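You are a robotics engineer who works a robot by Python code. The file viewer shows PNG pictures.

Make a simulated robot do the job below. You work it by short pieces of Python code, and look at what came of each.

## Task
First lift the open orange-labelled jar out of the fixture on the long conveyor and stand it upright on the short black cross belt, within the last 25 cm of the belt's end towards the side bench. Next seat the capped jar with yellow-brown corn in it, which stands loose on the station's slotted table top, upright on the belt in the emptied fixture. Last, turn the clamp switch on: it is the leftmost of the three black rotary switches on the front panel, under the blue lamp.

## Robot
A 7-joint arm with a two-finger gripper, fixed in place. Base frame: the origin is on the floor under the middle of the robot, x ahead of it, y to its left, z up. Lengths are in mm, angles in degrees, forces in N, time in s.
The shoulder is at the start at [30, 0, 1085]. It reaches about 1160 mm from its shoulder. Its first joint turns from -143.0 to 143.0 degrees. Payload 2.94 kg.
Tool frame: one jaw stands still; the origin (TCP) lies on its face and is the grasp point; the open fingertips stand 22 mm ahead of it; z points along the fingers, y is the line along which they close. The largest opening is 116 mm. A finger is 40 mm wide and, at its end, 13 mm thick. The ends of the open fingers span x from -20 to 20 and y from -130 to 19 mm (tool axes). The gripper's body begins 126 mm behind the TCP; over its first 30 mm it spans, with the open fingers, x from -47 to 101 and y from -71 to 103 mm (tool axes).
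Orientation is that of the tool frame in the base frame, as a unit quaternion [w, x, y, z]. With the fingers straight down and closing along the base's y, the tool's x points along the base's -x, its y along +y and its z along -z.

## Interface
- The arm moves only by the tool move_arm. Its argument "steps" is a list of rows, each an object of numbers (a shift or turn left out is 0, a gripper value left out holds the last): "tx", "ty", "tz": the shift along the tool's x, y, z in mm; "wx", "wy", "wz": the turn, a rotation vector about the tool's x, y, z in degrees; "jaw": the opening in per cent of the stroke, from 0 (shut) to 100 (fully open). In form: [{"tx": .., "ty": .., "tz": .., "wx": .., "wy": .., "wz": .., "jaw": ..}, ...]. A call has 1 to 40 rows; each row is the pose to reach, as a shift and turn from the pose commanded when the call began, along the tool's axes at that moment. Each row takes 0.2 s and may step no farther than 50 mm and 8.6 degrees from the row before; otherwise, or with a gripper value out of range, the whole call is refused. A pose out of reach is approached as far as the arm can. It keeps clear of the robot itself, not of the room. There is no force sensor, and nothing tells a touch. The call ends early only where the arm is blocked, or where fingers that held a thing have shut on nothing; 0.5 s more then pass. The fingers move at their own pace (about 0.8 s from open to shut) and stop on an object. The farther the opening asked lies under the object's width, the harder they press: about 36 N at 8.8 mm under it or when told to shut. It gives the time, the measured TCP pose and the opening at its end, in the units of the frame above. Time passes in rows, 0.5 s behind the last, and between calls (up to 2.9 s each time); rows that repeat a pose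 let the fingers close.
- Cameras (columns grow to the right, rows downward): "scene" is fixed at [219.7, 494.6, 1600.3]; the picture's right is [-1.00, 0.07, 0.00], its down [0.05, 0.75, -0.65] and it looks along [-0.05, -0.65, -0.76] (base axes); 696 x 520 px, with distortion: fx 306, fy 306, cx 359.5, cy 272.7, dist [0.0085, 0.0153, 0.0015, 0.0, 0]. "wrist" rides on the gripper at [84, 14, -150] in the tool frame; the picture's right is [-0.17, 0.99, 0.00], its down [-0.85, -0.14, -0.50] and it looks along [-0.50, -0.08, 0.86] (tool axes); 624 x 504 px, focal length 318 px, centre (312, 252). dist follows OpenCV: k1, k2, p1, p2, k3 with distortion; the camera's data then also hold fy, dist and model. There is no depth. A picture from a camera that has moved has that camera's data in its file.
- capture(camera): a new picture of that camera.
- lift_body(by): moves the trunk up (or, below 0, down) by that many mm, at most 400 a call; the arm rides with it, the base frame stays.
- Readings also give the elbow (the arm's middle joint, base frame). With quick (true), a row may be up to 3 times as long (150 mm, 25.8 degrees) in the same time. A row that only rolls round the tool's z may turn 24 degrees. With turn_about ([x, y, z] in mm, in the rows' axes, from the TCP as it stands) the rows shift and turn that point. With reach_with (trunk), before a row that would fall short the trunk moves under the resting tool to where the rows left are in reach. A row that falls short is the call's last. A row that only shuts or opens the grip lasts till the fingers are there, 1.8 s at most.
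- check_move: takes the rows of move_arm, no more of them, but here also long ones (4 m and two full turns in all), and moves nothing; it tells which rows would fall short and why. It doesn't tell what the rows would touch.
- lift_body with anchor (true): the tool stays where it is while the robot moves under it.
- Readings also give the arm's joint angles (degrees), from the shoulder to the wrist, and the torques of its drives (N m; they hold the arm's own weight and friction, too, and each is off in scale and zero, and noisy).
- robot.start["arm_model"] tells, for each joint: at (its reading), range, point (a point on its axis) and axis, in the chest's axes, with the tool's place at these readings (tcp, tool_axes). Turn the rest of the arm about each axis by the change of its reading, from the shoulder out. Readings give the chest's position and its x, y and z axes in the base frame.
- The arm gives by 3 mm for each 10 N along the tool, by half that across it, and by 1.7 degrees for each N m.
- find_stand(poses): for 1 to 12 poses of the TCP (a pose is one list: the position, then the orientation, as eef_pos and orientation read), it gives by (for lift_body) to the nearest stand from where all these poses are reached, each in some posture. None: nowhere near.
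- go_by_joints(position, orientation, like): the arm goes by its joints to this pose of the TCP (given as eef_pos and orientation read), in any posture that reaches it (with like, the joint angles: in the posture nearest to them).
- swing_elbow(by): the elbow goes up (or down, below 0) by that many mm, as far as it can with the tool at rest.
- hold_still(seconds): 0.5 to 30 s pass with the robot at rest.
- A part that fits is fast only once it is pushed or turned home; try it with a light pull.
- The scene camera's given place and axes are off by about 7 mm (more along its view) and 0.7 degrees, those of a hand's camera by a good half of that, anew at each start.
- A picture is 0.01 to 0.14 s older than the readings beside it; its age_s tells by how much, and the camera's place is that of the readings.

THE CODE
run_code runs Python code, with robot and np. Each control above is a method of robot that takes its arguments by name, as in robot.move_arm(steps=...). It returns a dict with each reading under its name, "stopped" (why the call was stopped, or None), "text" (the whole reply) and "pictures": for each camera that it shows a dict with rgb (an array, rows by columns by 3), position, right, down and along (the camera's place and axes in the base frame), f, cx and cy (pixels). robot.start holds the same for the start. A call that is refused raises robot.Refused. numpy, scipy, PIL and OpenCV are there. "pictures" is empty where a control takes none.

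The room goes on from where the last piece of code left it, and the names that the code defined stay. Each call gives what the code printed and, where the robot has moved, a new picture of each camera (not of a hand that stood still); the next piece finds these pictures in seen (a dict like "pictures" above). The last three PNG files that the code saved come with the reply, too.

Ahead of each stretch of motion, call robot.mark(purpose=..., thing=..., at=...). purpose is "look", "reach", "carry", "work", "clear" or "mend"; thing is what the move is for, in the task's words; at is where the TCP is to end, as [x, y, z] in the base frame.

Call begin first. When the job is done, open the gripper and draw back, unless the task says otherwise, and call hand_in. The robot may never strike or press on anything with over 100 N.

Request:
begin()

```text
The code runs in /workdir/runs/start0.
clock: 0.0
eef_pos: [630.2, -33.6, 1200.8]
orientation: [-0.001, 0.0, 1.0, 0.0]
width: 116.1
joint angles: [0.9, 14.6, 1.5, 9.6, -2.2, 32.5, -3.3]
joint torques: [-0.67, -22.54, -0.75, -3.98, -0.05, -0.16, -0.02]
elbow: [403.3, -20.6, 1535.0]
trunk travel left (down, up): [-263.0, 227.0]
chest position: [1.7, 0.3, 1168.2]
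chest axes: [[1.0, 0.0002, -0.0021], [-0.0002, 1.0, 0.0001], [0.0021, -0.0001, 1.0]]
at 0 s; pictures: scene, wrist
```

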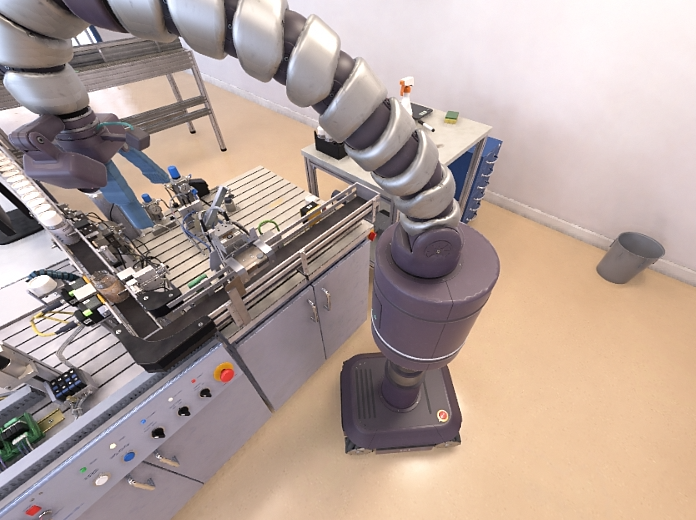

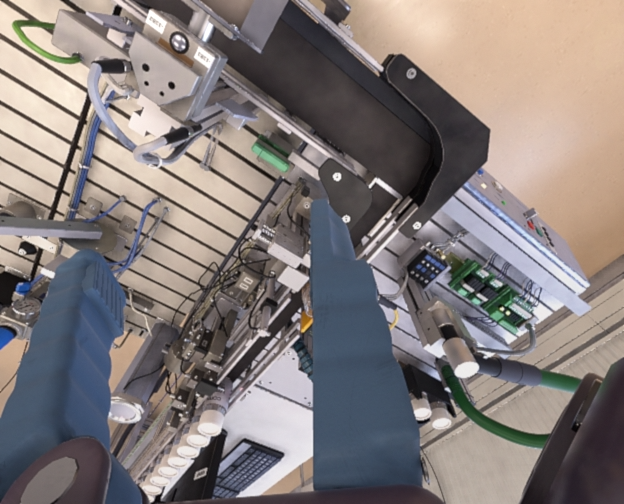

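```python
from PIL import Image
import cv2, json
print(robot.start.keys())
for k,v in robot.start.items():
    if k!='pictures': print(k, v)
P0=robot.start['pictures']
for c in P0:
    print(c,{k:v for k,v in P0[c].items() if k!='rgb'})
def crop(p,box,s,name):
    im=Image.fromarray(p['rgb'] if isinstance(p,dict) else p).crop(box)
    im=im.resize((int(im.width*s),int(im.height*s)),Image.BICUBIC); im.save(name)
crop(P0['scene'],(0,150,250,400),5,'a.png')
crop(P0['scene'],(170,130,420,380),5,'b.png')
crop(P0['wrist'],(0,0,624,504),2,'c.png')
```

```text
dict_keys(['stopped', 'text', 'clock', 'eef_pos', 'orientation', 'width', 'joint angles', 'joint torques', 'elbow', 'trunk travel left (down, up)', 'chest position', 'chest axes', 'pictures', 'arm_model'])
stopped None
text clock: 0.0
eef_pos: [630.2, -33.6, 1200.8]
orientation: [-0.001, 0.0, 1.0, 0.0]
width: 116.1
joint angles: [0.9, 14.6, 1.5, 9.6, -2.2, 32.5, -3.3]
joint torques: [-0.67, -22.54, -0.75, -3.98, -0.05, -0.16, -0.02]
elbow: [403.3, -20.6, 1535.0]
trunk travel left (down, up): [-263.0, 227.0]
chest position: [1.7, 0.3, 1168.2]
chest axes: [[1.0, 0.0002, -0.0021], [-0.0002, 1.0, 0.0001], [0.0021, -0.0001, 1.0]]
clock 0.0
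eef_pos [630.2, -33.6, 1200.8]
orientation [-0.001, 0.0, 1.0, 0.0]
width 116.1
joint angles [0.9, 14.6, 1.5, 9.6, -2.2, 32.5, -3.3]
joint torques [-0.67, -22.54, -0.75, -3.98, -0.05, -0.16, -0.02]
elbow [403.3, -20.6, 1535.0]
trunk travel left (down, up) [-263.0, 227.0]
chest position [1.7, 0.3, 1168.2]
chest axes [[1.0, 0.0002, -0.0021], [-0.0002, 1.0, 0.0001], [0.0021, -0.0001, 1.0]]
arm_model {'at': [0.91, 14.58, 1.5, 9.64, -2.18, 32.54, -3.26], 'range': [[-141.0, 141.0], [-24.0, 37.0], [-36.0, 36.0], [-17.0, 37.0], [-164.0, 164.0], [-39.0, 39.0], [-172.0, 172.0]], 'point': [[27.8, 0.2, -84.0], [77.7, -0.6, 126.7], [171.7, -3.9, 225.4], [398.6, -21.1, 366.8], [466.1, -24.9, 376.0], [624.9, -34.0, 298.3], [625.1, -34.1, 238.3]], 'axis': [[0.0021, -0.0001, -1.0], [0.0478, 2.9996, -0.0003], [1.4477, -0.0232, -1.3797], [0.2081, 3.9917, 0.1513], [0.9892, -0.0567, 0.1353], [0.1717, 2.9951, 0.0001], [0.0027, -0.0001, -1.0]], 'slides': [False, False, False, False, False, False, False], 'tcp': [625.6, -34.1, 35.3], 'tool_axes': [[-1.0, 0.0004, -0.0027], [0.0004, 1.0, -0.0001], [0.0027, -0.0001, -1.0]]}
scene {'position': array([ 219.7,  494.6, 1600.3]), 'right': array([-0.9975,  0.071 ,  0.    ]), 'down': array([ 0.0537,  0.7545, -0.6541]), 'along': array([-0.0465, -0.6525, -0.7564]), 'f': 306.0, 'cx': 359.5, 'cy': 272.7, 'fy': 306.0, 'dist': array([0.0085, 0.0153, 0.0015, 0.    , 0.    ]), 'model': 'radial', 'age_s': 0.121}
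wrist {'position': array([ 547.5,  -18.5, 1350.9]), 'right': array([1.669e-01, 9.859e-01, 3.000e-04]), 'down': array([ 0.8535, -0.1446,  0.5007]), 'along': array([ 0.4937, -0.0833, -0.8656]), 'f': 318.4, 'cx': 312.0, 'cy': 252.0, 'age_s': 0.035}
at 0 s; pictures: a.png, b.png, c.png
```

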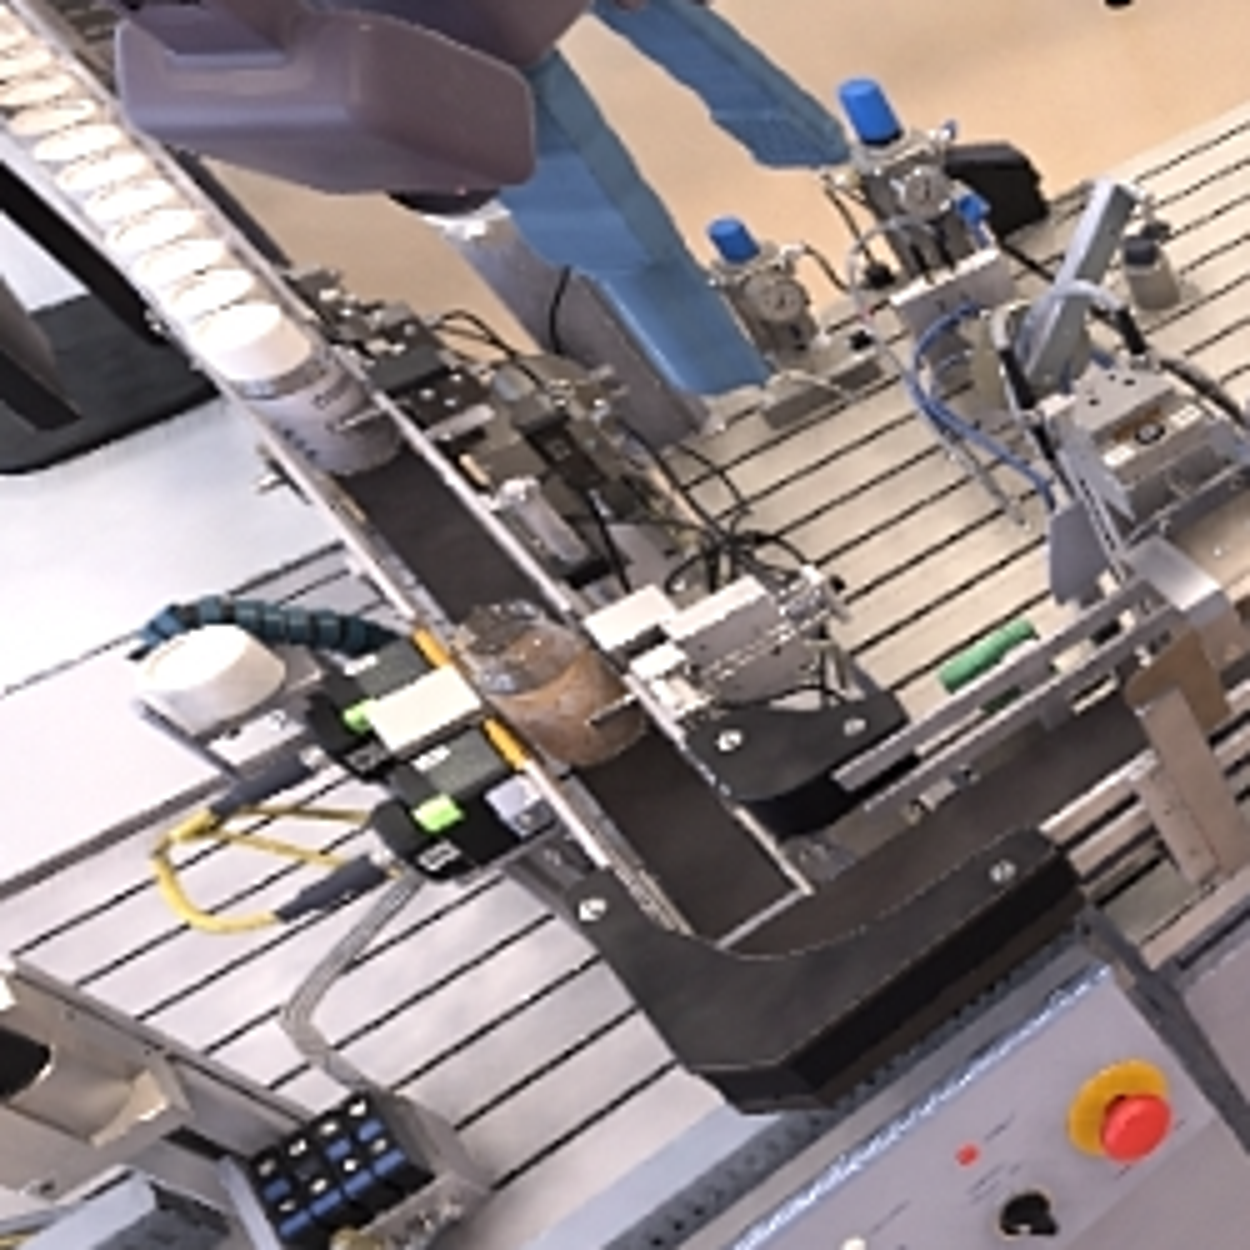

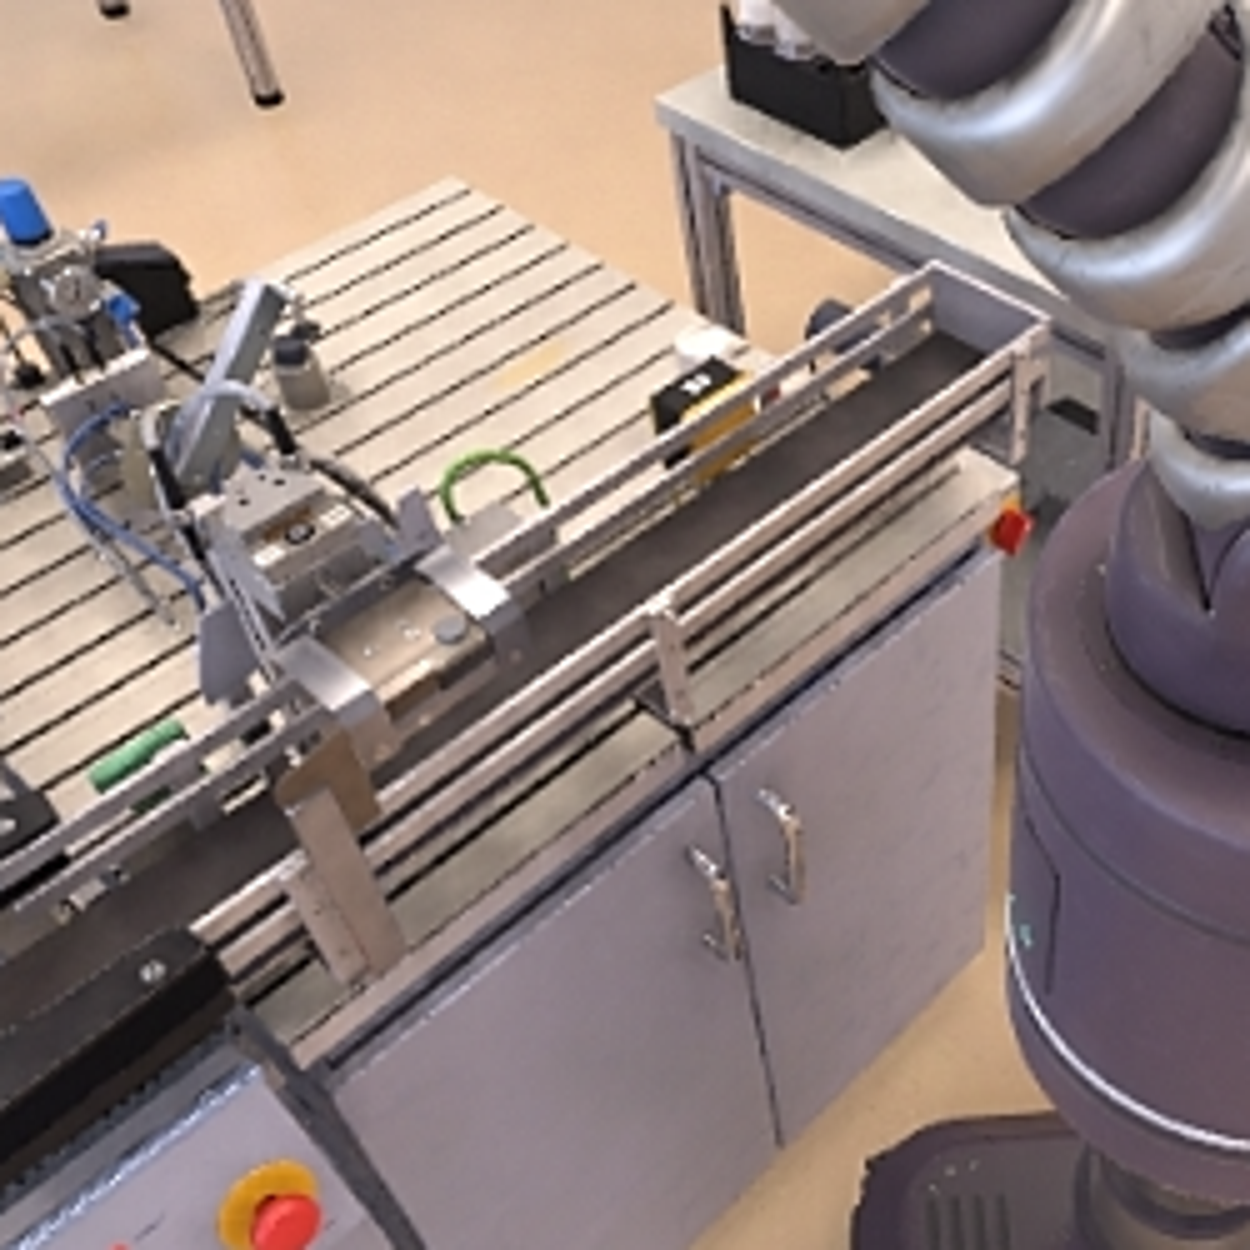

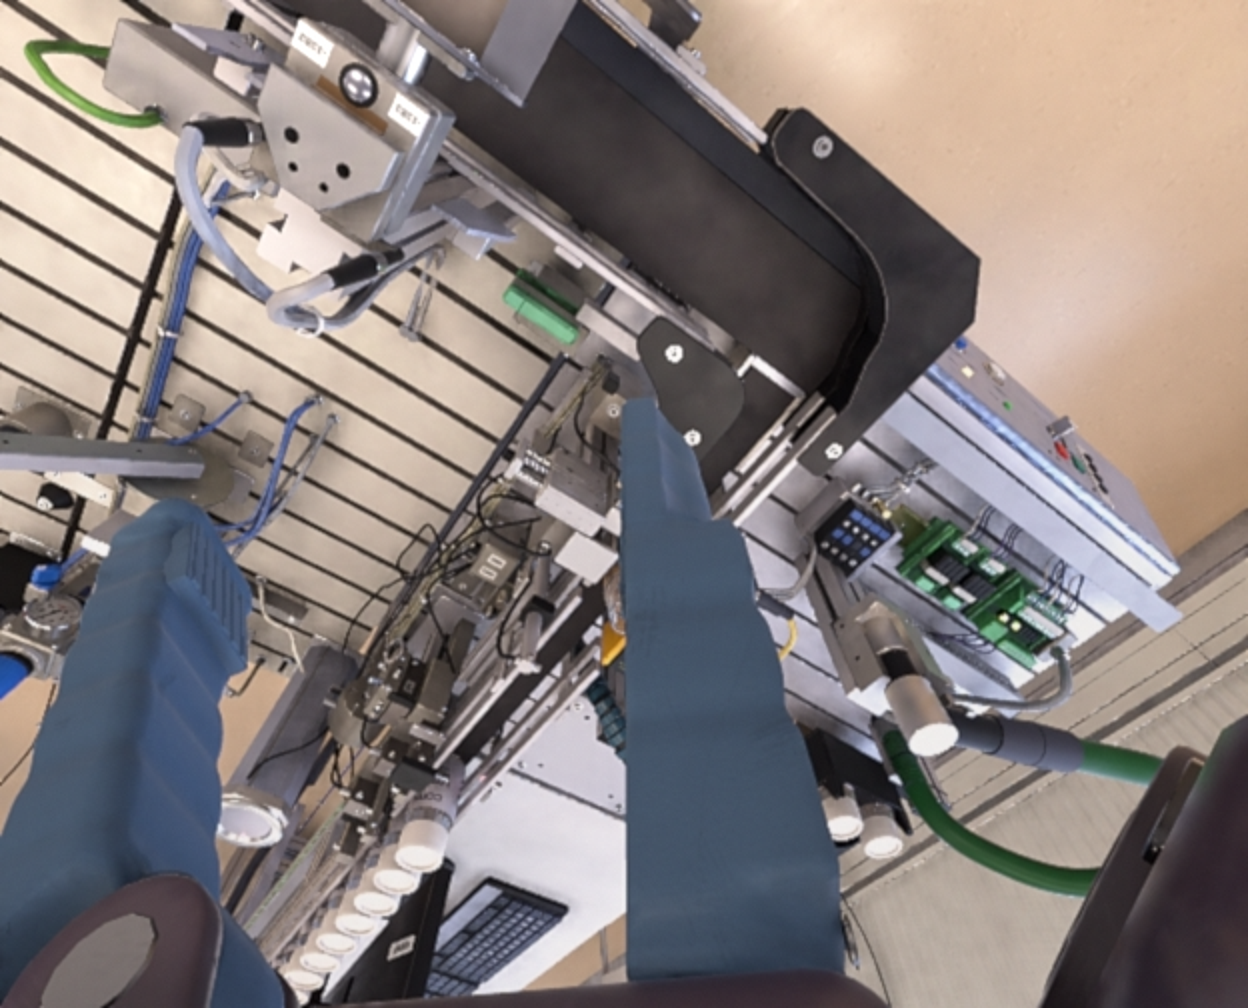

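```python
from scipy.spatial.transform import Rotation as Rot
def ray(p,u,v):
    if 'dist' in p:
        K=np.array([[p['f'],0,p['cx']],[0,p.get('fy',p['f']),p['cy']],[0,0,1.]])
        x,y=cv2.undistortPoints(np.array([[[u,v]]],float),K,np.array(p['dist'],float))[0,0]
    else:
        x=(u-p['cx'])/p['f']; y=(v-p['cy'])/p['f']
    d=x*np.array(p['right'])+y*np.array(p['down'])+np.array(p['along'])
    return np.array(p['position'],float), d/np.linalg.norm(d)
def onz(p,u,v,z):
    o,d=ray(p,u,v); return o+d*(z-o[2])/d[2]
def proj(p,X):
    X=np.atleast_2d(np.array(X,float))-p['position']
    c=np.stack([X@p['right'],X@p['down'],X@p['along']],1)
    K=np.array([[p['f'],0,p['cx']],[0,p.get('fy',p['f']),p['cy']],[0,0,1.]])
    r,_=cv2.projectPoints(c,np.zeros(3),np.zeros(3),K,np.array(p.get('dist',np.zeros(5)),float))
    return r[:,0].squeeze()
def tri(*obs):
    A=np.zeros((3,3));b=np.zeros(3);R=[]
    for p,u,v in obs:
        o,d=ray(p,u,v);M=np.eye(3)-np.outer(d,d);A+=M;b+=M@o;R.append((o,M))
    X=np.linalg.solve(A,b)
    return X.round(1),[round(float(np.linalg.norm(M@(X-o))),1) for o,M in R]
S0=P0['scene'];W0=P0['wrist']
def sc(x,y,box=(0,150),s=5): return box[0]+(x+.5)/s-.5, box[1]+(y+.5)/s-.5
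for n,a,b in [('screw1',(1002,871),(822,147)),('screw2',(592,909),(834,452)),('s3',(853,725),(674,353)),('s4',(729,741),(692,438)),('cap1',(250,338),(417,858)),('green',(950,678),(572,335))]:
    print(n,tri((S0,*sc(*a)),(W0,*sc(*b,(0,0),2))))
crop(S0,(0,340,260,520),5,'a.png')
crop(S0,(280,170,390,260),11,'b.png')
crop(W0,(380,230,624,460),5,'c.png')
```

```text
screw1 (array([569.8,  82.7, 969.1]), [0.3, 0.3])
screw2 (array([750.3,  88.6, 968.8]), [1.2, 1.2])
s3 (array([664.6,  -7.5, 973.7]), [0.8, 0.8])
s4 (array([723.1,  -3.1, 972.1]), [1.2, 1.2])
cap1 (array([1087.8, -305.3, 1003.5]), [0.3, 0.3])
green (array([653.9, -71.6, 930.2]), [0.0, 0.0])
at 0 s; pictures: a.png, b.png, c.png
```

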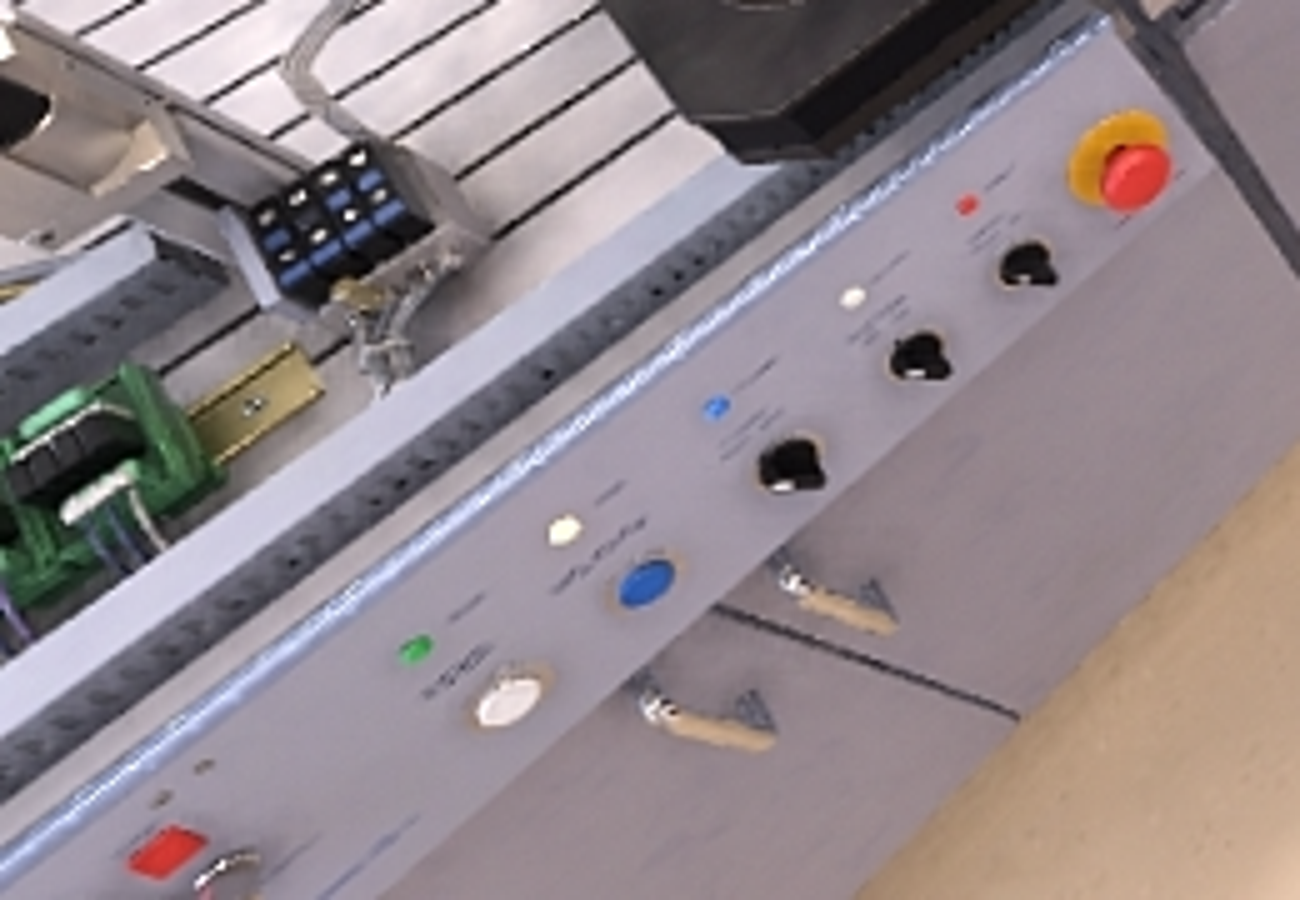

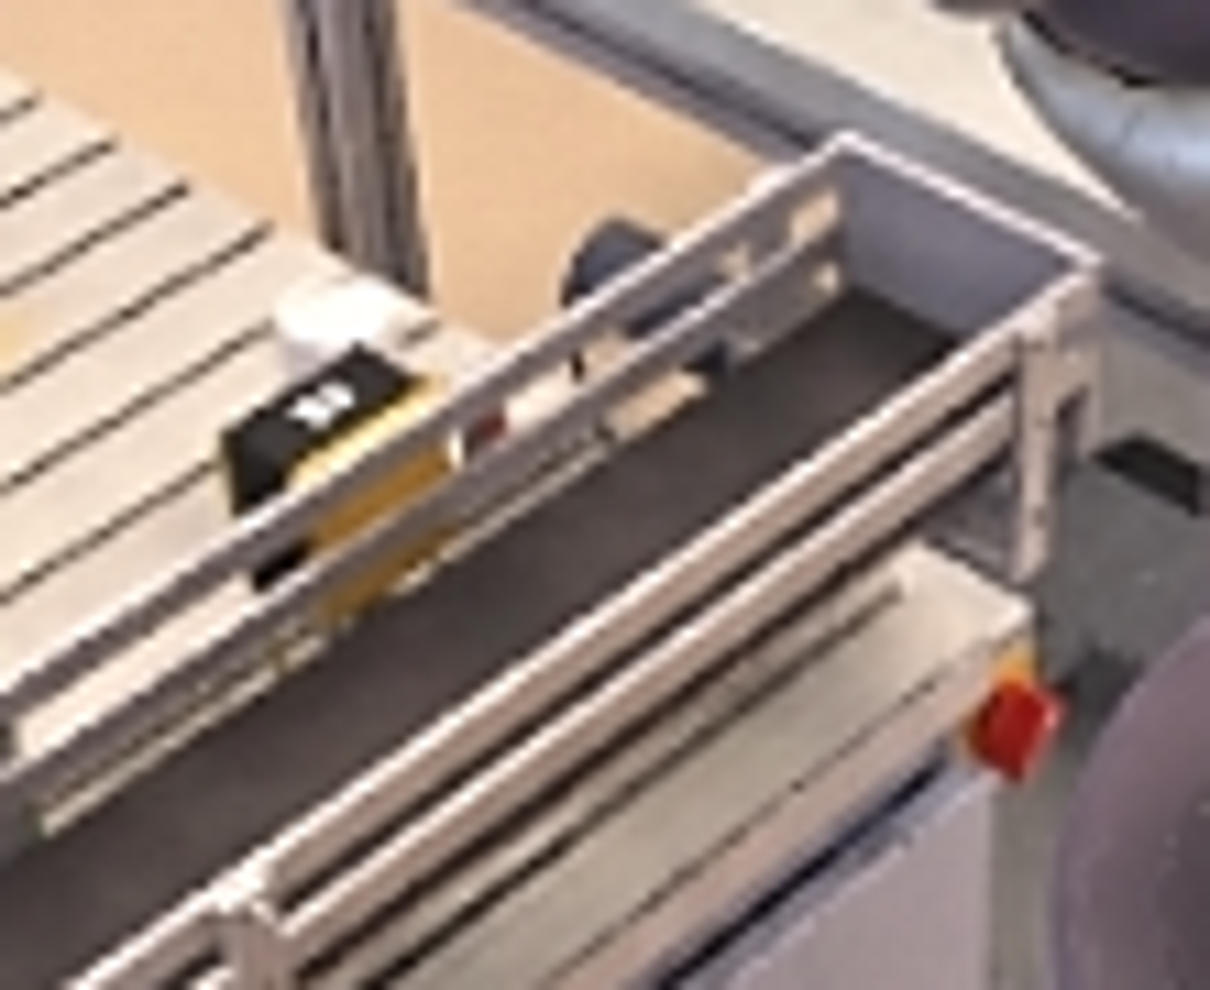

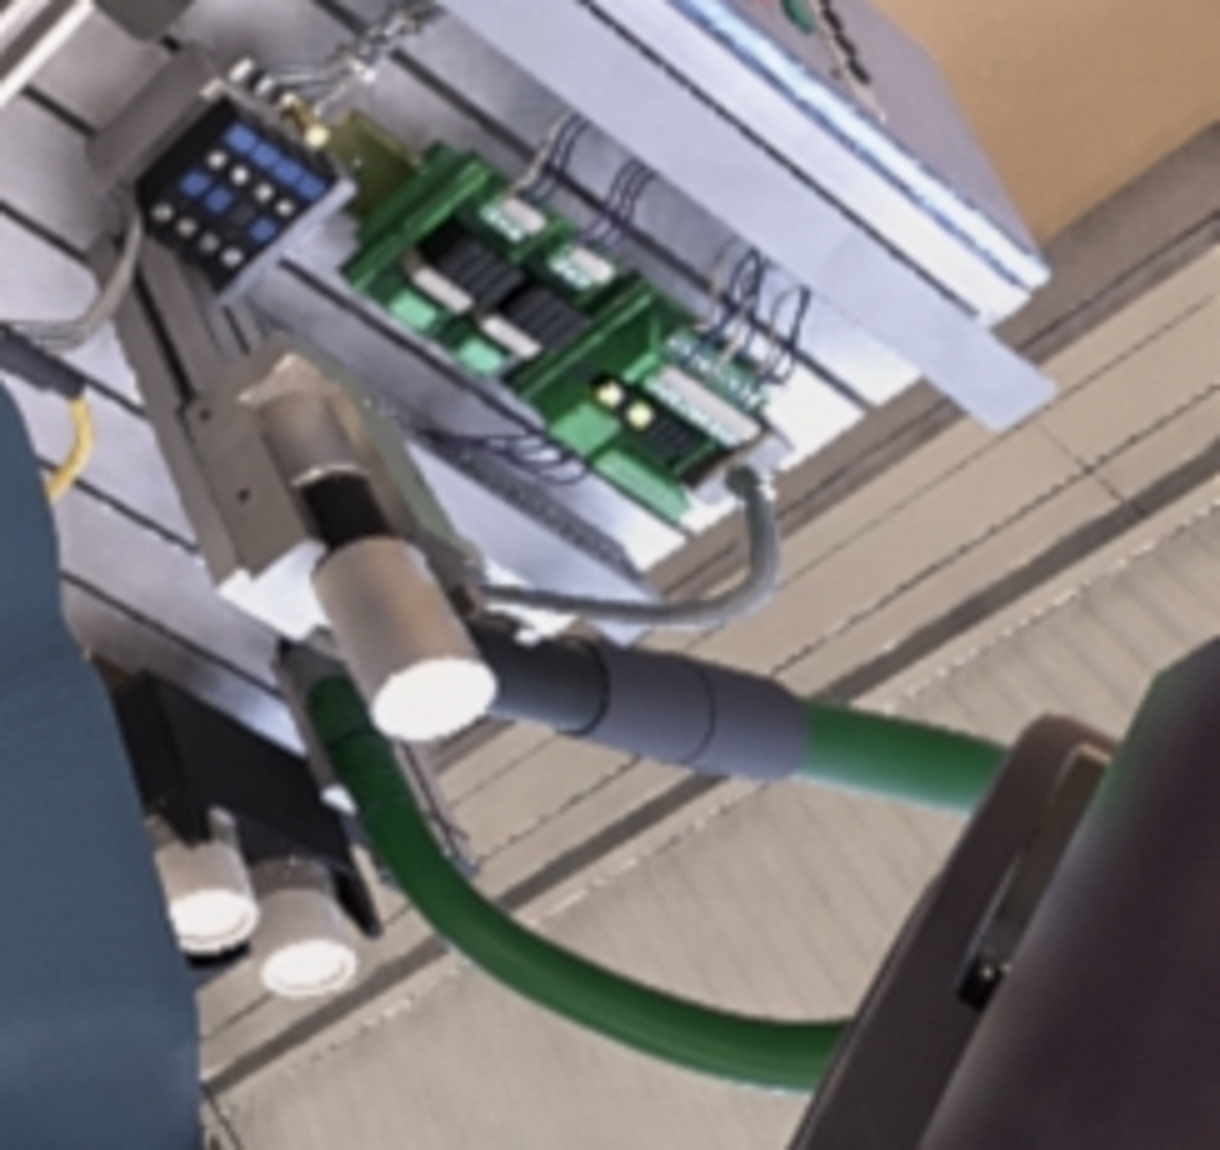

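```python
B=(170,130)
# slots direction
for a,b in [((220,310),(470,190)),((300,470),(635,285)),((190,925),(1040,320)),((0,862),(935,262))]:
    A=onz(S0,*sc(*a,B),900);Bb=onz(S0,*sc(*b,B),900);d=Bb-A;print(np.degrees(np.arctan2(d[1],d[0])))
def rect(p,z,c,half,ang,s,name=None,grid=50):
    n=int(2*half*s);a=np.radians(ang)
    ex=np.array([np.cos(a),np.sin(a),0]);ey=np.array([-np.sin(a),np.cos(a),0])
    g=(np.arange(n)-n/2)/s
    X=np.array([c[0],c[1],z])+g[None,:,None]*ex-g[:,None,None]*ey
    uv=proj(p,X.reshape(-1,3)).reshape(n,n,2).astype(np.float32)
    im=cv2.remap(p['rgb'],uv[...,0],uv[...,1],cv2.INTER_CUBIC)
    if name: Image.fromarray(im).save(name)
    return im
rect(S0,970,(600,-150),600,-45,1,'a.png');rect(W0,970,(600,-150),600,-45,1,'b.png')
for n,a,b in [('blue btn',(647,582),(961,344)),('lamp',(563,530),(968,372)),('green',(415,650),(1007,405)),('red',(167,852),(1061,450)),('white',(508,702),(995,374))]:
    print(n,tri((S0,*sc(*a,(0,340))),(W0,*sc(*b,(0,0),2))))
for z in [980,1000,1020]:
    print(z,onz(S0,*sc(512,645),z),onz(S0,*sc(205,665),z))
for z in [900,920,940,960]:
    print(z,onz(S0,*sc(340,310,(280,170),11),z))
```

```text
-135.87992387071594
-135.99534542404288
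-134.85382291412944
-135.00600016963676
blue btn (array([784.7, 288.5, 708.2]), [0.6, 0.6])
lamp (array([797.1, 274.1, 760.5]), [2.2, 2.2])
green (array([839.4, 316.5, 758.9]), [2.8, 2.8])
red (array([899.9, 378.1, 757.9]), [2.7, 2.7])
white (array([828.1, 330.9, 702.3]), [1.9, 1.9])
980 [851.90754502 -68.93464074 980.        ] [994.27916311 -66.51345599 980.        ]
1000 [ 831.52361644  -50.76489575 1000.        ] [ 969.30482285  -48.42177597 1000.        ]
1020 [ 811.13968786  -32.59515077 1020.        ] [ 944.33048259  -30.33009594 1020.        ]
900 [ 337.41961244 -502.63654941  900.        ]
920 [ 334.05763578 -474.1562824   920.        ]
940 [ 330.69565913 -445.67601539  940.        ]
960 [ 327.33368248 -417.19574838  960.        ]
at 0 s; pictures: a.png, b.png
```

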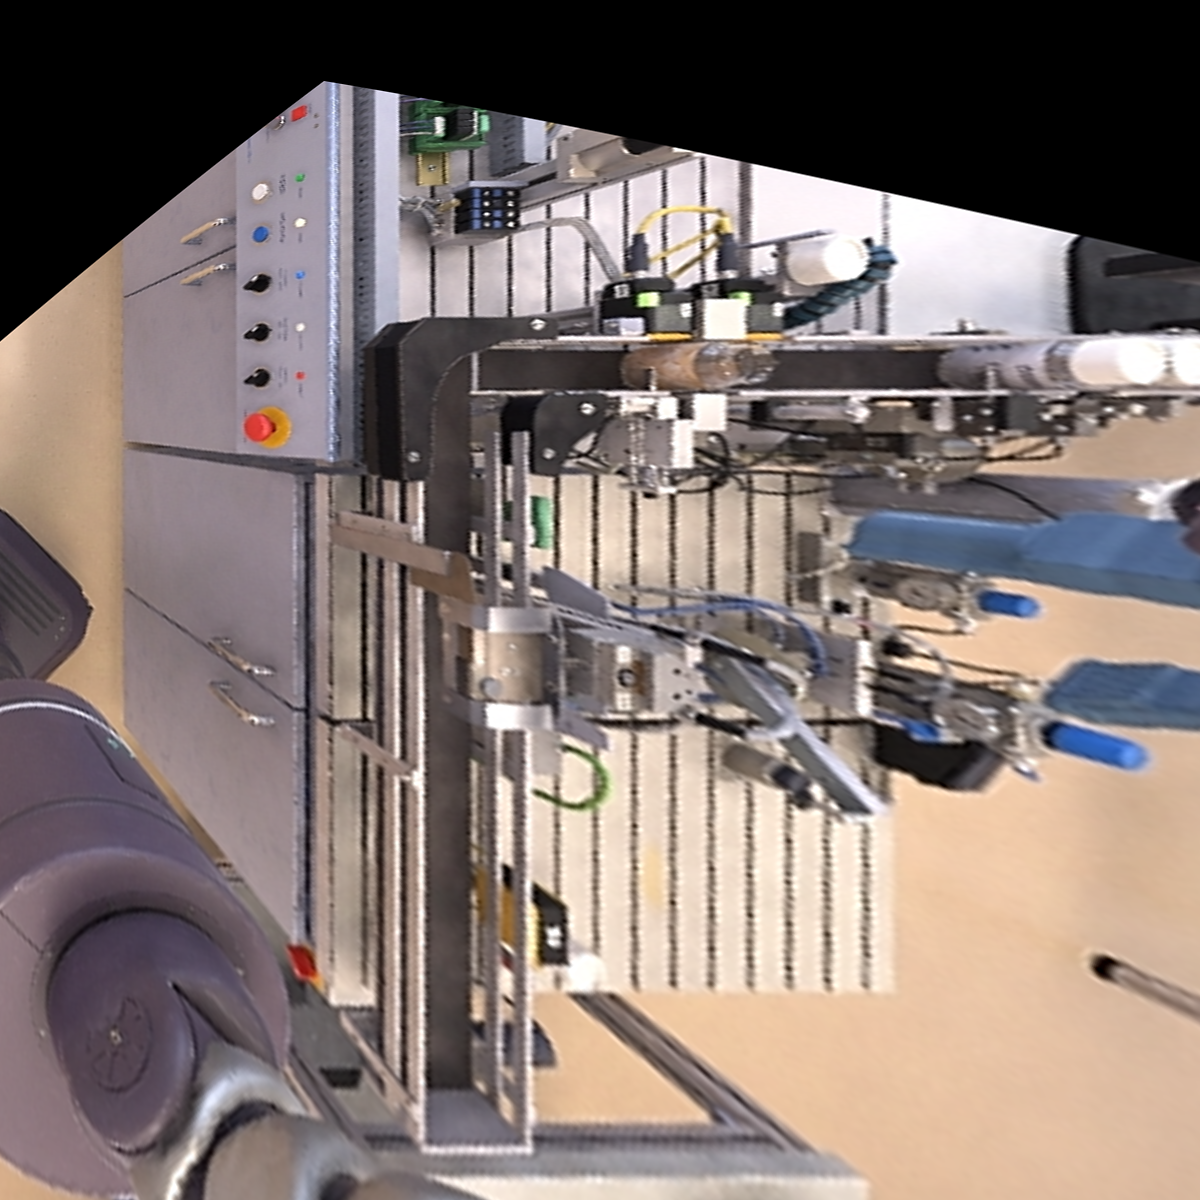

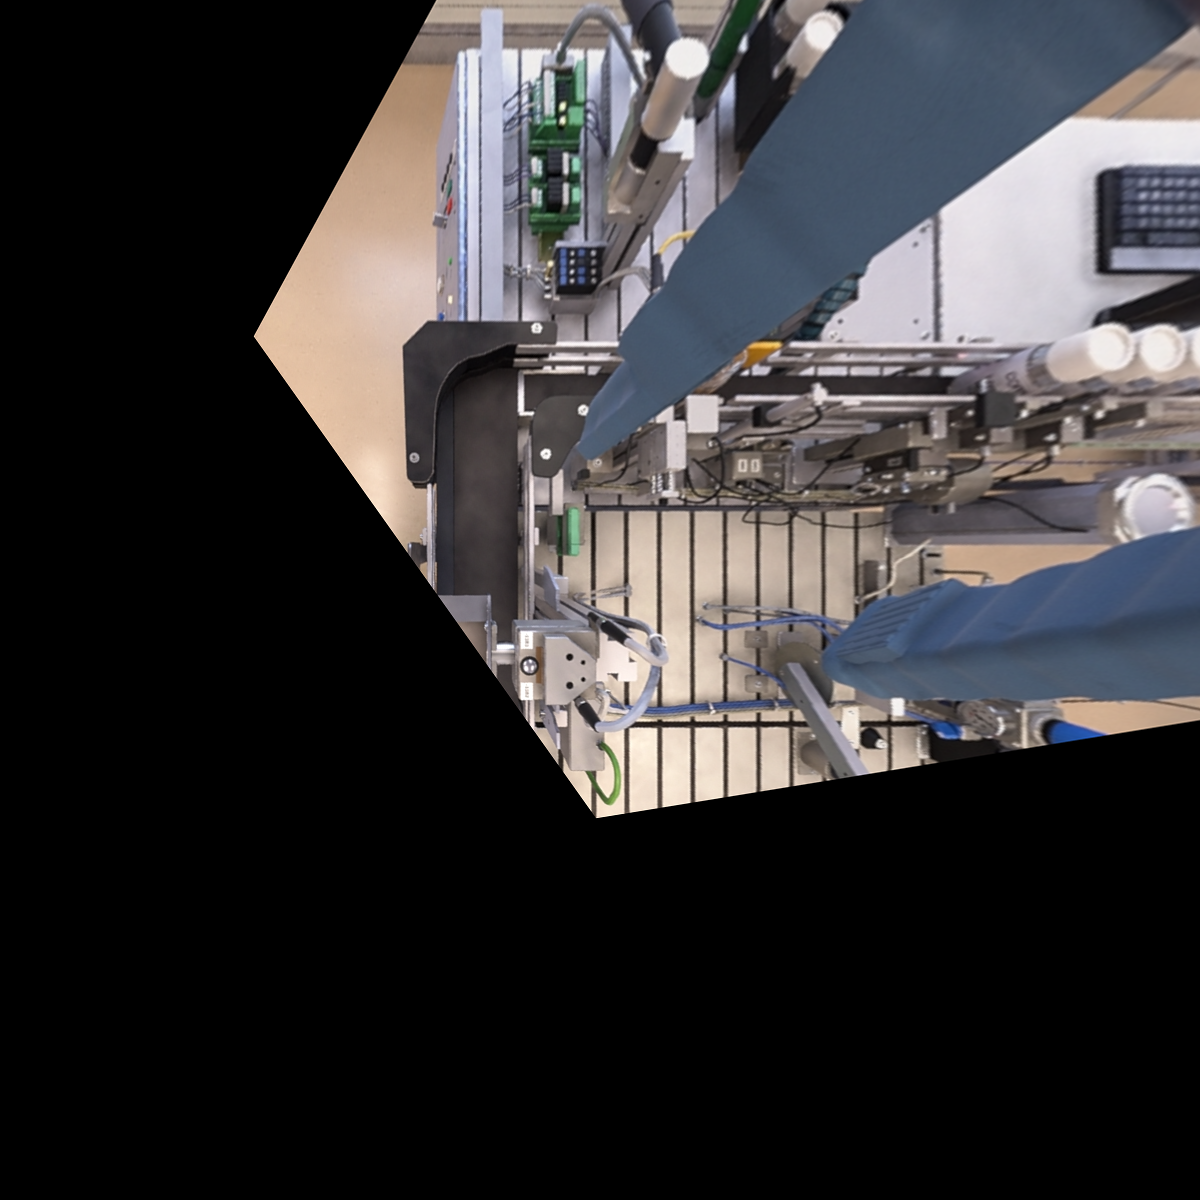

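```python
EA=np.array([1,-1,0])/2**.5;EB=np.array([1,1,0])/2**.5;EZ=np.array([0,0,1.])
def W(a,b,z): return a*EA+b*EB+z*EZ
def AB(X): X=np.array(X,float);return np.array([X@EA,X@EB,X@EZ]).T.round(1)
def q2R(q): return Rot.from_quat([q[1],q[2],q[3],q[0]])
def R2q(R): q=R.as_quat();return [float(q[3]),float(q[0]),float(q[1]),float(q[2])]
RD=q2R([0,0,1,0])
def yaw(d): return Rot.from_euler('z',d,degrees=True)*RD
def pose(p,R): return [float(x) for x in p]+R2q(R)
state={'r':robot.start}
def cur():
    r=state['r'];return np.array(r['eef_pos'],float),q2R(r['orientation'])
def row(p0,R0,p,R,jaw=None):
    t=R0.inv().apply(p-p0);w=np.degrees((R0.inv()*R).as_rotvec())
    d=dict(tx=float(t[0]),ty=float(t[1]),tz=float(t[2]),wx=float(w[0]),wy=float(w[1]),wz=float(w[2]))
    if jaw is not None:d['jaw']=float(jaw)
    return d
def chk(wps):
    p0,R0=cur();print(robot.check_move(steps=[row(p0,R0,w[0],w[1]) for w in wps])['text'])
print(AB(onz(S0,*sc(512,645),1005)),AB(onz(S0,*sc(340,310,(280,170),11),870)))
L=[(W(590,551,1110),yaw(45)),(W(590,551,995),yaw(45)),(W(590,551,1150),yaw(45)),(W(380,-80,1150),yaw(-45)),(W(380,-80,990),yaw(-45)),(W(600,-120,1050),yaw(-45)),(W(620,-120,870),yaw(-45))]
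chk(L)
print(robot.find_stand(poses=[pose(*w) for w in L])['text'])
```

```text
[ 617.1  551.7 1005. ] [ 627.8 -143.5  870. ]
would fall short: row 1, 2, 3, 4 (row 1: joint 6 at its end (1 is at the shoulder); short by 106.0 mm and 25.0 degrees; another posture of the arm reaches the last pose; with reach_with the robot looks for a place from which the rows are in reach)
by: None
at 0 s; pictures: scene, wrist
```

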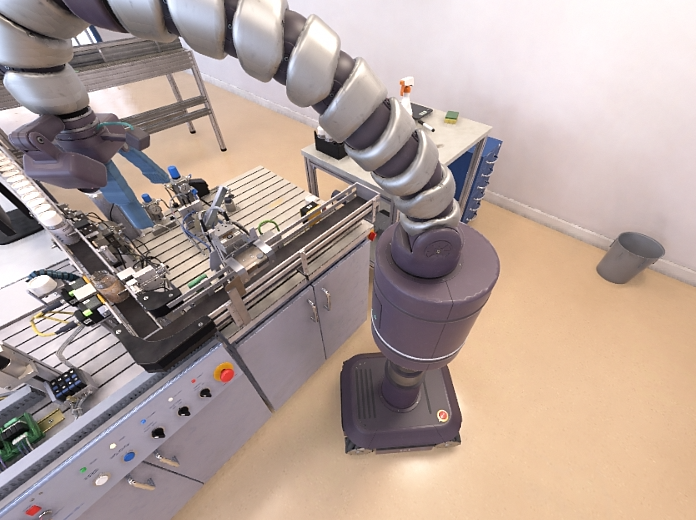

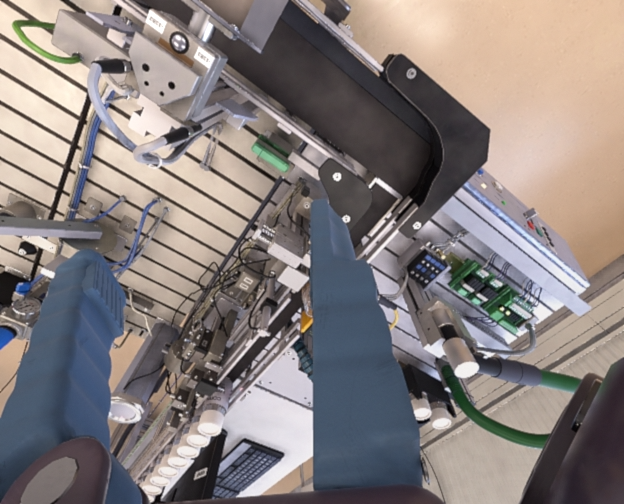

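```python
for w in L:
    print(AB(w[0]),w[0].round(),robot.find_stand(poses=[pose(*w)])['text'])
AM=robot.start['arm_model'];CH0=np.array(robot.start['chest position']);CA=np.array(robot.start['chest axes'])
def fk(q,lift=0,pts=False):
    p=np.array(AM['tcp'],float);R=Rot.from_matrix(np.array(AM['tool_axes']).T)
    P=[np.array(x,float) for x in AM['point']]+[p]
    for i in range(6,-1,-1):
        r=Rot.from_rotvec(np.array(AM['axis'][i])*np.radians(q[i]-AM['at'][i]));c=np.array(AM['point'][i],float)
        for j in range(i+1,8):P[j]=c+r.apply(P[j]-c)
        R=r*R
    P=np.array(P)@CA+CH0+[0,0,lift];R=Rot.from_matrix(CA.T)*R
    return (P,R) if pts else (P[-1],R)
print(fk(AM['at'],pts=True)[0].round())
from scipy.optimize import least_squares
RG=np.array(AM['range'])
def ik(p,R,lift=0,q0=None):
    q0=np.clip(np.array(AM['at'] if q0 is None else q0,float),RG[:,0]+.01,RG[:,1]-.01)
    def f(q):
        a,b=fk(q,lift);return np.r_[a-p,np.degrees((b.inv()*R).as_rotvec())*5,(q-q0)*0.003]
    s=least_squares(f,q0,bounds=(RG[:,0],RG[:,1]));return s.x.round(1),round(float(np.linalg.norm(s.fun[:6])),1)
for w in L:
    for lift in (0,110,225): print(AB(w[0]),lift,*ik(*w,lift))
```

```text
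[ 590.  551. 1110.] [ 807.  -28. 1110.] by: None
[590. 551. 995.] [807. -28. 995.] by: None
[ 590.  551. 1150.] [ 807.  -28. 1150.] by: None
[ 380.  -80. 1150.] [ 212. -325. 1150.] by: 0.0
[380. -80. 990.] [ 212. -325.  990.] by: 0.0
[ 600. -120. 1050.] [ 339. -509. 1050.] by: 0.0
[ 620. -120.  870.] [ 354. -523.  870.] by: 0.0
[[ 2.900e+01  1.000e+00  1.084e+03]
 [ 8.000e+01 -0.000e+00  1.295e+03]
 [ 1.740e+02 -4.000e+00  1.393e+03]
 [ 4.010e+02 -2.100e+01  1.534e+03]
 [ 4.690e+02 -2.500e+01  1.543e+03]
 [ 6.270e+02 -3.400e+01  1.465e+03]
 [ 6.270e+02 -3.400e+01  1.405e+03]
 [ 6.270e+02 -3.400e+01  1.202e+03]]
[ 590.  551. 1110.] 0 [  1.5  24.7   0.3  -3.7  -0.1  37.2 -47.1] 69.1
[ 590.  551. 1110.] 110 [  1.5  27.8   0.3  -3.7  -0.1  34.3 -47.1] 66.7
[ 590.  551. 1110.] 225 [  1.5  31.    0.3  -3.7   0.   30.7 -47.1] 78.3
[590. 551. 995.] 0 [  1.5  27.9   0.3  -3.7  -0.1  34.1 -47.1] 66.9
[590. 551. 995.] 110 [  1.5  31.    0.3  -3.7   0.   30.7 -47.1] 78.3
[590. 551. 995.] 225 [  1.5  34.1   0.3  -3.7   0.1  26.7 -47. ] 104.8
[ 590.  551. 1150.] 0 [  1.5  23.6   0.3  -3.7  -0.2  38.1 -47.1] 73.1
[ 590.  551. 1150.] 110 [  1.5  26.7   0.3  -3.7  -0.1  35.4 -47.1] 66.1
[ 590.  551. 1150.] 225 [  1.5  29.9   0.3  -3.7   0.   32.  -47.1] 72.6
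[ 380.  -80. 1150.] 0 [ 50.2   7.5   8.8  26.6 -20.7  17.3   1. ] 0.0
[ 380.  -80. 1150.] 110 [ 53.1  14.1   5.4  28.  -18.1   8.8   0.9] 0.0
[ 380.  -80. 1150.] 225 [ 54.8  20.9   2.8  27.  -15.5   3.2   0.5] 0.0
[380. -80. 990.] 0 [ 54.1  17.1   4.1  27.9 -16.9   5.9   0.7] 0.0
[380. -80. 990.] 110 [ 55.   23.3   2.4  26.  -15.1   2.2   0.4] 0.0
[380. -80. 990.] 225 [ 28.2  27.6  28.1  19.3 -19.6   6.  -20.5] 0.0
[ 600. -120. 1050.] 0 [ 31.4  17.9  20.2   9.4 -22.8  27.5 -17.6] 0.0
[ 600. -120. 1050.] 110 [ 26.4  22.8  23.8   7.1 -16.2  25.7 -23.2] 0.0
[ 600. -120. 1050.] 225 [ 25.3  30.1  23.2   2.8   0.2  26.3 -26.6] 0.0
[ 620. -120.  870.] 0 [ 25.8  28.7  22.5   2.   -2.8  28.3 -25.6] 0.0
[ 620. -120.  870.] 110 [ 40.2  35.   12.   -2.6   6.   28.9 -18.8] 0.0
[ 620. -120.  870.] 225 [ 57.7  37.    0.2  -0.8   0.2  22.6 -13.2] 40.9
at 0 s; pictures: scene, wrist
```

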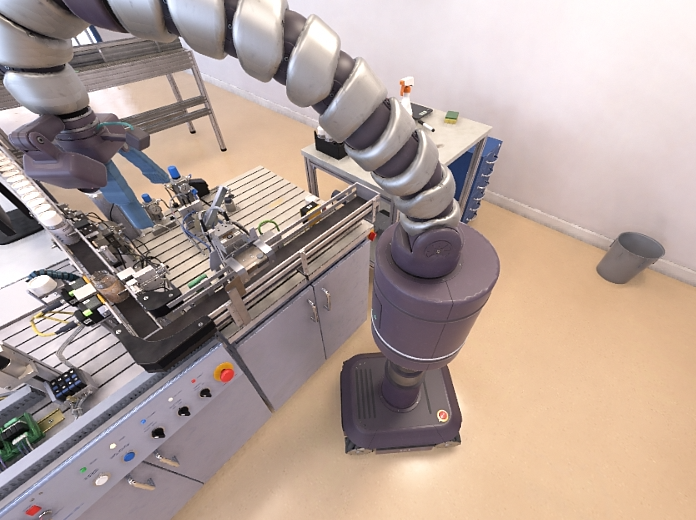

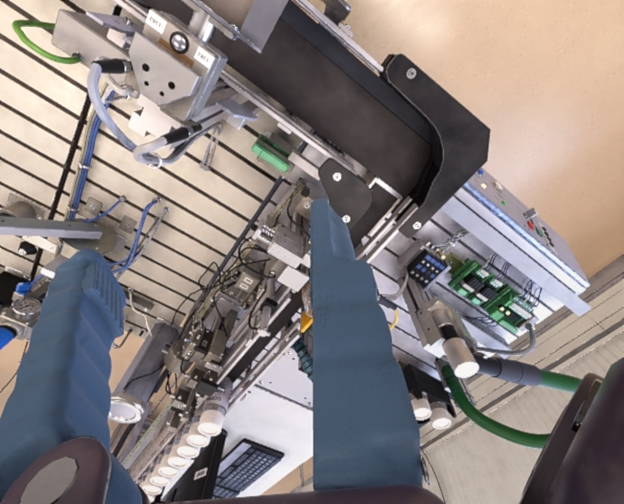

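```python
def ori(y,t,s=0): # yaw, tilt of fingers outward (about closing axis), side lean
    return Rot.from_euler('z',y,degrees=True)*Rot.from_euler('x',s,degrees=True)*Rot.from_euler('y',-t,degrees=True)*RD
print(ori(0,30).as_matrix().round(2))
J=W(617,551,995)
for y in (-45,-22,0,22,45):
    for t in (15,20,25,30,35,40,45,55):
        R=ori(y,t);p=J+R.apply([0,23,0])
        a=robot.find_stand(poses=[pose(p,R),pose(p+[0,0,110],R)])
        print(y,t,a['text'],*ik(p,R))
```

```text
[[-0.87  0.    0.5 ]
 [ 0.    1.    0.  ]
 [-0.5   0.   -0.87]]
-45 15 by: None [ -1.6  28.3  -0.8  -3.6 -10.7  30.6  45.4] 59.0
-45 20 by: None [ -2.8  28.5  -1.1  -3.6 -14.6  29.7  46.9] 48.7
-45 25 by: 100.0 [ -4.   28.7  -1.5  -3.5 -18.7  28.8  48.8] 39.2
-45 30 by: 200.0 [ -5.3  29.   -1.9  -3.3 -23.2  27.9  51.1] 30.6
-45 35 by: 100.0 [ -6.6  29.4  -2.3  -3.1 -28.   27.   54. ] 23.0
-45 40 by: 100.0 [ -7.9  29.8  -2.7  -2.9 -33.2  26.   57.4] 16.6
-45 45 by: 0.0 [ -9.2  30.3  -3.1  -2.6 -38.9  25.1  61.6] 11.6
-45 55 by: 0.0 [-11.4  31.4  -3.9  -1.7 -51.8  23.3  72.2] 6.1
-22 15 by: None [-0.4 28.3 -0.3 -3.7 -5.6 30.2 21.7] 41.9
-22 20 by: 200.0 [-1.1 28.5 -0.5 -3.7 -7.8 29.2 22.6] 27.3
-22 25 by: 100.0 [ -1.8  28.7  -0.7  -3.7 -10.2  28.   23.9] 13.3
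-22 30 by: 100.0 [ -5.   29.    0.8  -3.7 -12.7  26.8  24.5] 0.0
-22 35 by: 0.0 [-18.   27.    9.2   0.9 -16.5  20.8  24.4] 0.0
-22 40 by: 0.0 [-28.4  27.4  15.9   0.8 -18.5  18.7  22.6] 0.0
-22 45 by: 0.0 [-37.5  28.9  21.5  -1.3 -16.4  18.2  20. ] 0.0
-22 55 by: 0.0 [-37.8  37.   20.7 -11.9  -8.6  23.6  25.9] 0.0
0 15 by: 200.0 [ 1.3 28.3  0.3 -3.7  0.5 30.4 -1.9] 31.9
0 20 by: 200.0 [ 1.4 28.4  0.3 -3.7  0.7 29.2 -2. ] 15.9
0 25 by: 100.0 [ 1.5 28.6  0.4 -3.7  0.9 28.  -2.1] 0.2
0 30 by: 0.0 [ 0.4 25.5  1.3  3.5  1.1 19.9 -3.3] 0.0
0 35 by: 0.0 [ 0.6 24.6  1.3  6.3  1.6 15.3 -4. ] 0.0
0 40 by: 0.0 [ 1.3 24.2  1.   8.4  2.8 11.4 -5.1] 0.0
0 45 by: 0.0 [ 3.8 24.1 -0.8  9.9  5.1  7.8 -6. ] 0.0
0 55 by: 0.0 [ 8.9 24.6 -5.8 11.7  0.2  1.4  3.7] 0.0
22 15 by: 200.0 [  3.4  28.3   0.9  -3.7   6.5  30.9 -25.8] 30.1
22 20 by: 200.0 [  4.2  28.4   1.2  -3.7   9.1  29.9 -26.9] 16.0
22 25 by: 100.0 [  5.1  28.7   1.4  -3.6  12.   28.8 -28.4] 2.4
22 30 by: 0.0 [ 12.5  26.2  -2.8   2.1  16.4  22.3 -31.7] 0.0
22 35 by: 0.0 [ 20.6  25.6  -7.7   4.1  22.3  18.7 -34.2] 0.0
22 40 by: 0.0 [ 22.3  34.9  -8.5 -13.3  14.1  31.1 -23.8] 0.0
22 45 by: 0.0 [ -9.9  35.9  16.6 -13.   37.   29.4 -28.7] 0.0
22 55 by: 0.0 [-24.3  37.   27.8  -9.4  55.2  24.  -41.4] 0.0
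45 15 by: 100.0 [  5.4  28.2   1.5  -3.6  11.6  31.9 -50.3] 37.4
45 20 by: 200.0 [  6.8  28.4   1.9  -3.5  15.9  31.1 -51.9] 28.1
45 25 by: 200.0 [  8.2  28.7   2.3  -3.4  20.4  30.3 -53.9] 19.6
45 30 by: 100.0 [  9.6  29.    2.7  -3.2  25.2  29.4 -56.4] 12.1
45 35 by: 100.0 [ 11.1  29.4   3.1  -3.   30.3  28.6 -59.4] 5.7
45 40 by: 0.0 [ 12.5  29.8   3.5  -2.7  35.7  27.7 -63. ] 0.4
45 45 by: 0.0 [ 18.2  31.9   0.8  -5.8  40.   28.5 -59.9] 0.0
45 55 by: 0.0 [ 22.1  33.8   0.5  -6.5  50.4  27.1 -65. ] 0.0
at 0 s; pictures: scene, wrist
```

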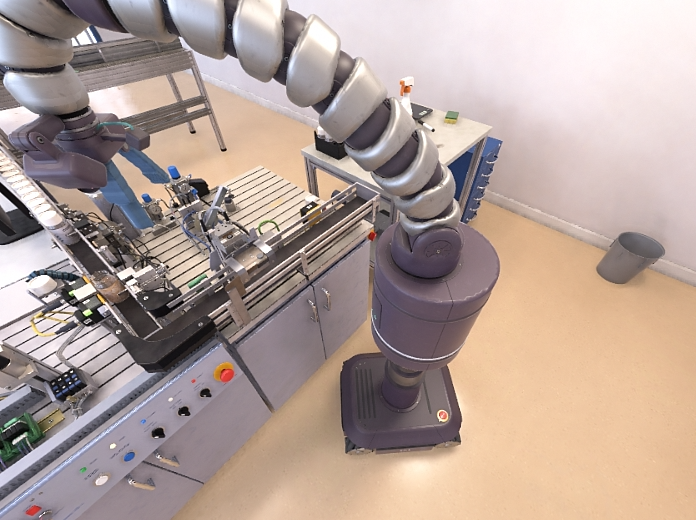

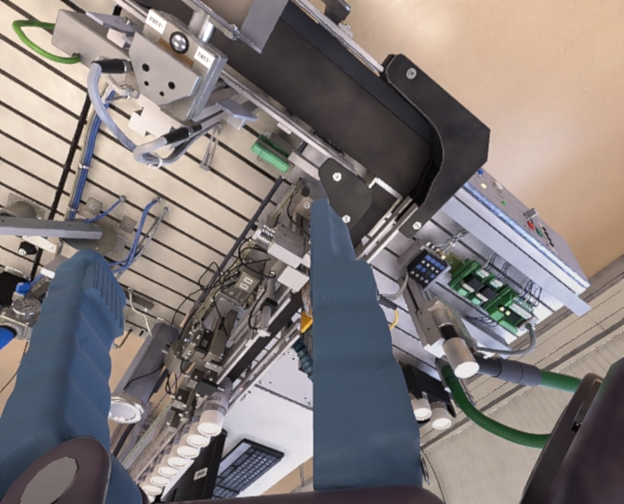

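```python
def ok(p,R,lift=0):
    a=robot.find_stand(poses=[pose(np.array(p)-[0,0,lift],R)]);return int(a['by']==0) if a['by'] is not None else 0
for t in (15,20,25):
  for lift in (100,150,200):
    out=[]
    for c,y,zs in [((617,551),45,(985,1060,1130)),((410,-110),-45,(985,1130)),((628,-143),-110,(850,1130))]:
        R=ori(y,t)
        out.append([ok(W(*c,z)+R.apply([0,23,0]),R,lift) for z in zs])
    print(t,lift,out)
```

```text
15 100 [[1, 0, 0], [1, 1], [1, 1]]
15 150 [[1, 1, 0], [1, 1], [1, 1]]
15 200 [[0, 1, 1], [1, 1], [1, 1]]
20 100 [[1, 0, 0], [0, 0], [1, 1]]
20 150 [[1, 1, 0], [0, 0], [1, 1]]
20 200 [[1, 1, 1], [1, 0], [1, 1]]
25 100 [[1, 1, 0], [0, 0], [1, 1]]
25 150 [[1, 1, 0], [0, 0], [1, 1]]
25 200 [[1, 1, 1], [0, 0], [1, 1]]
at 0 s; pictures: scene, wrist
```

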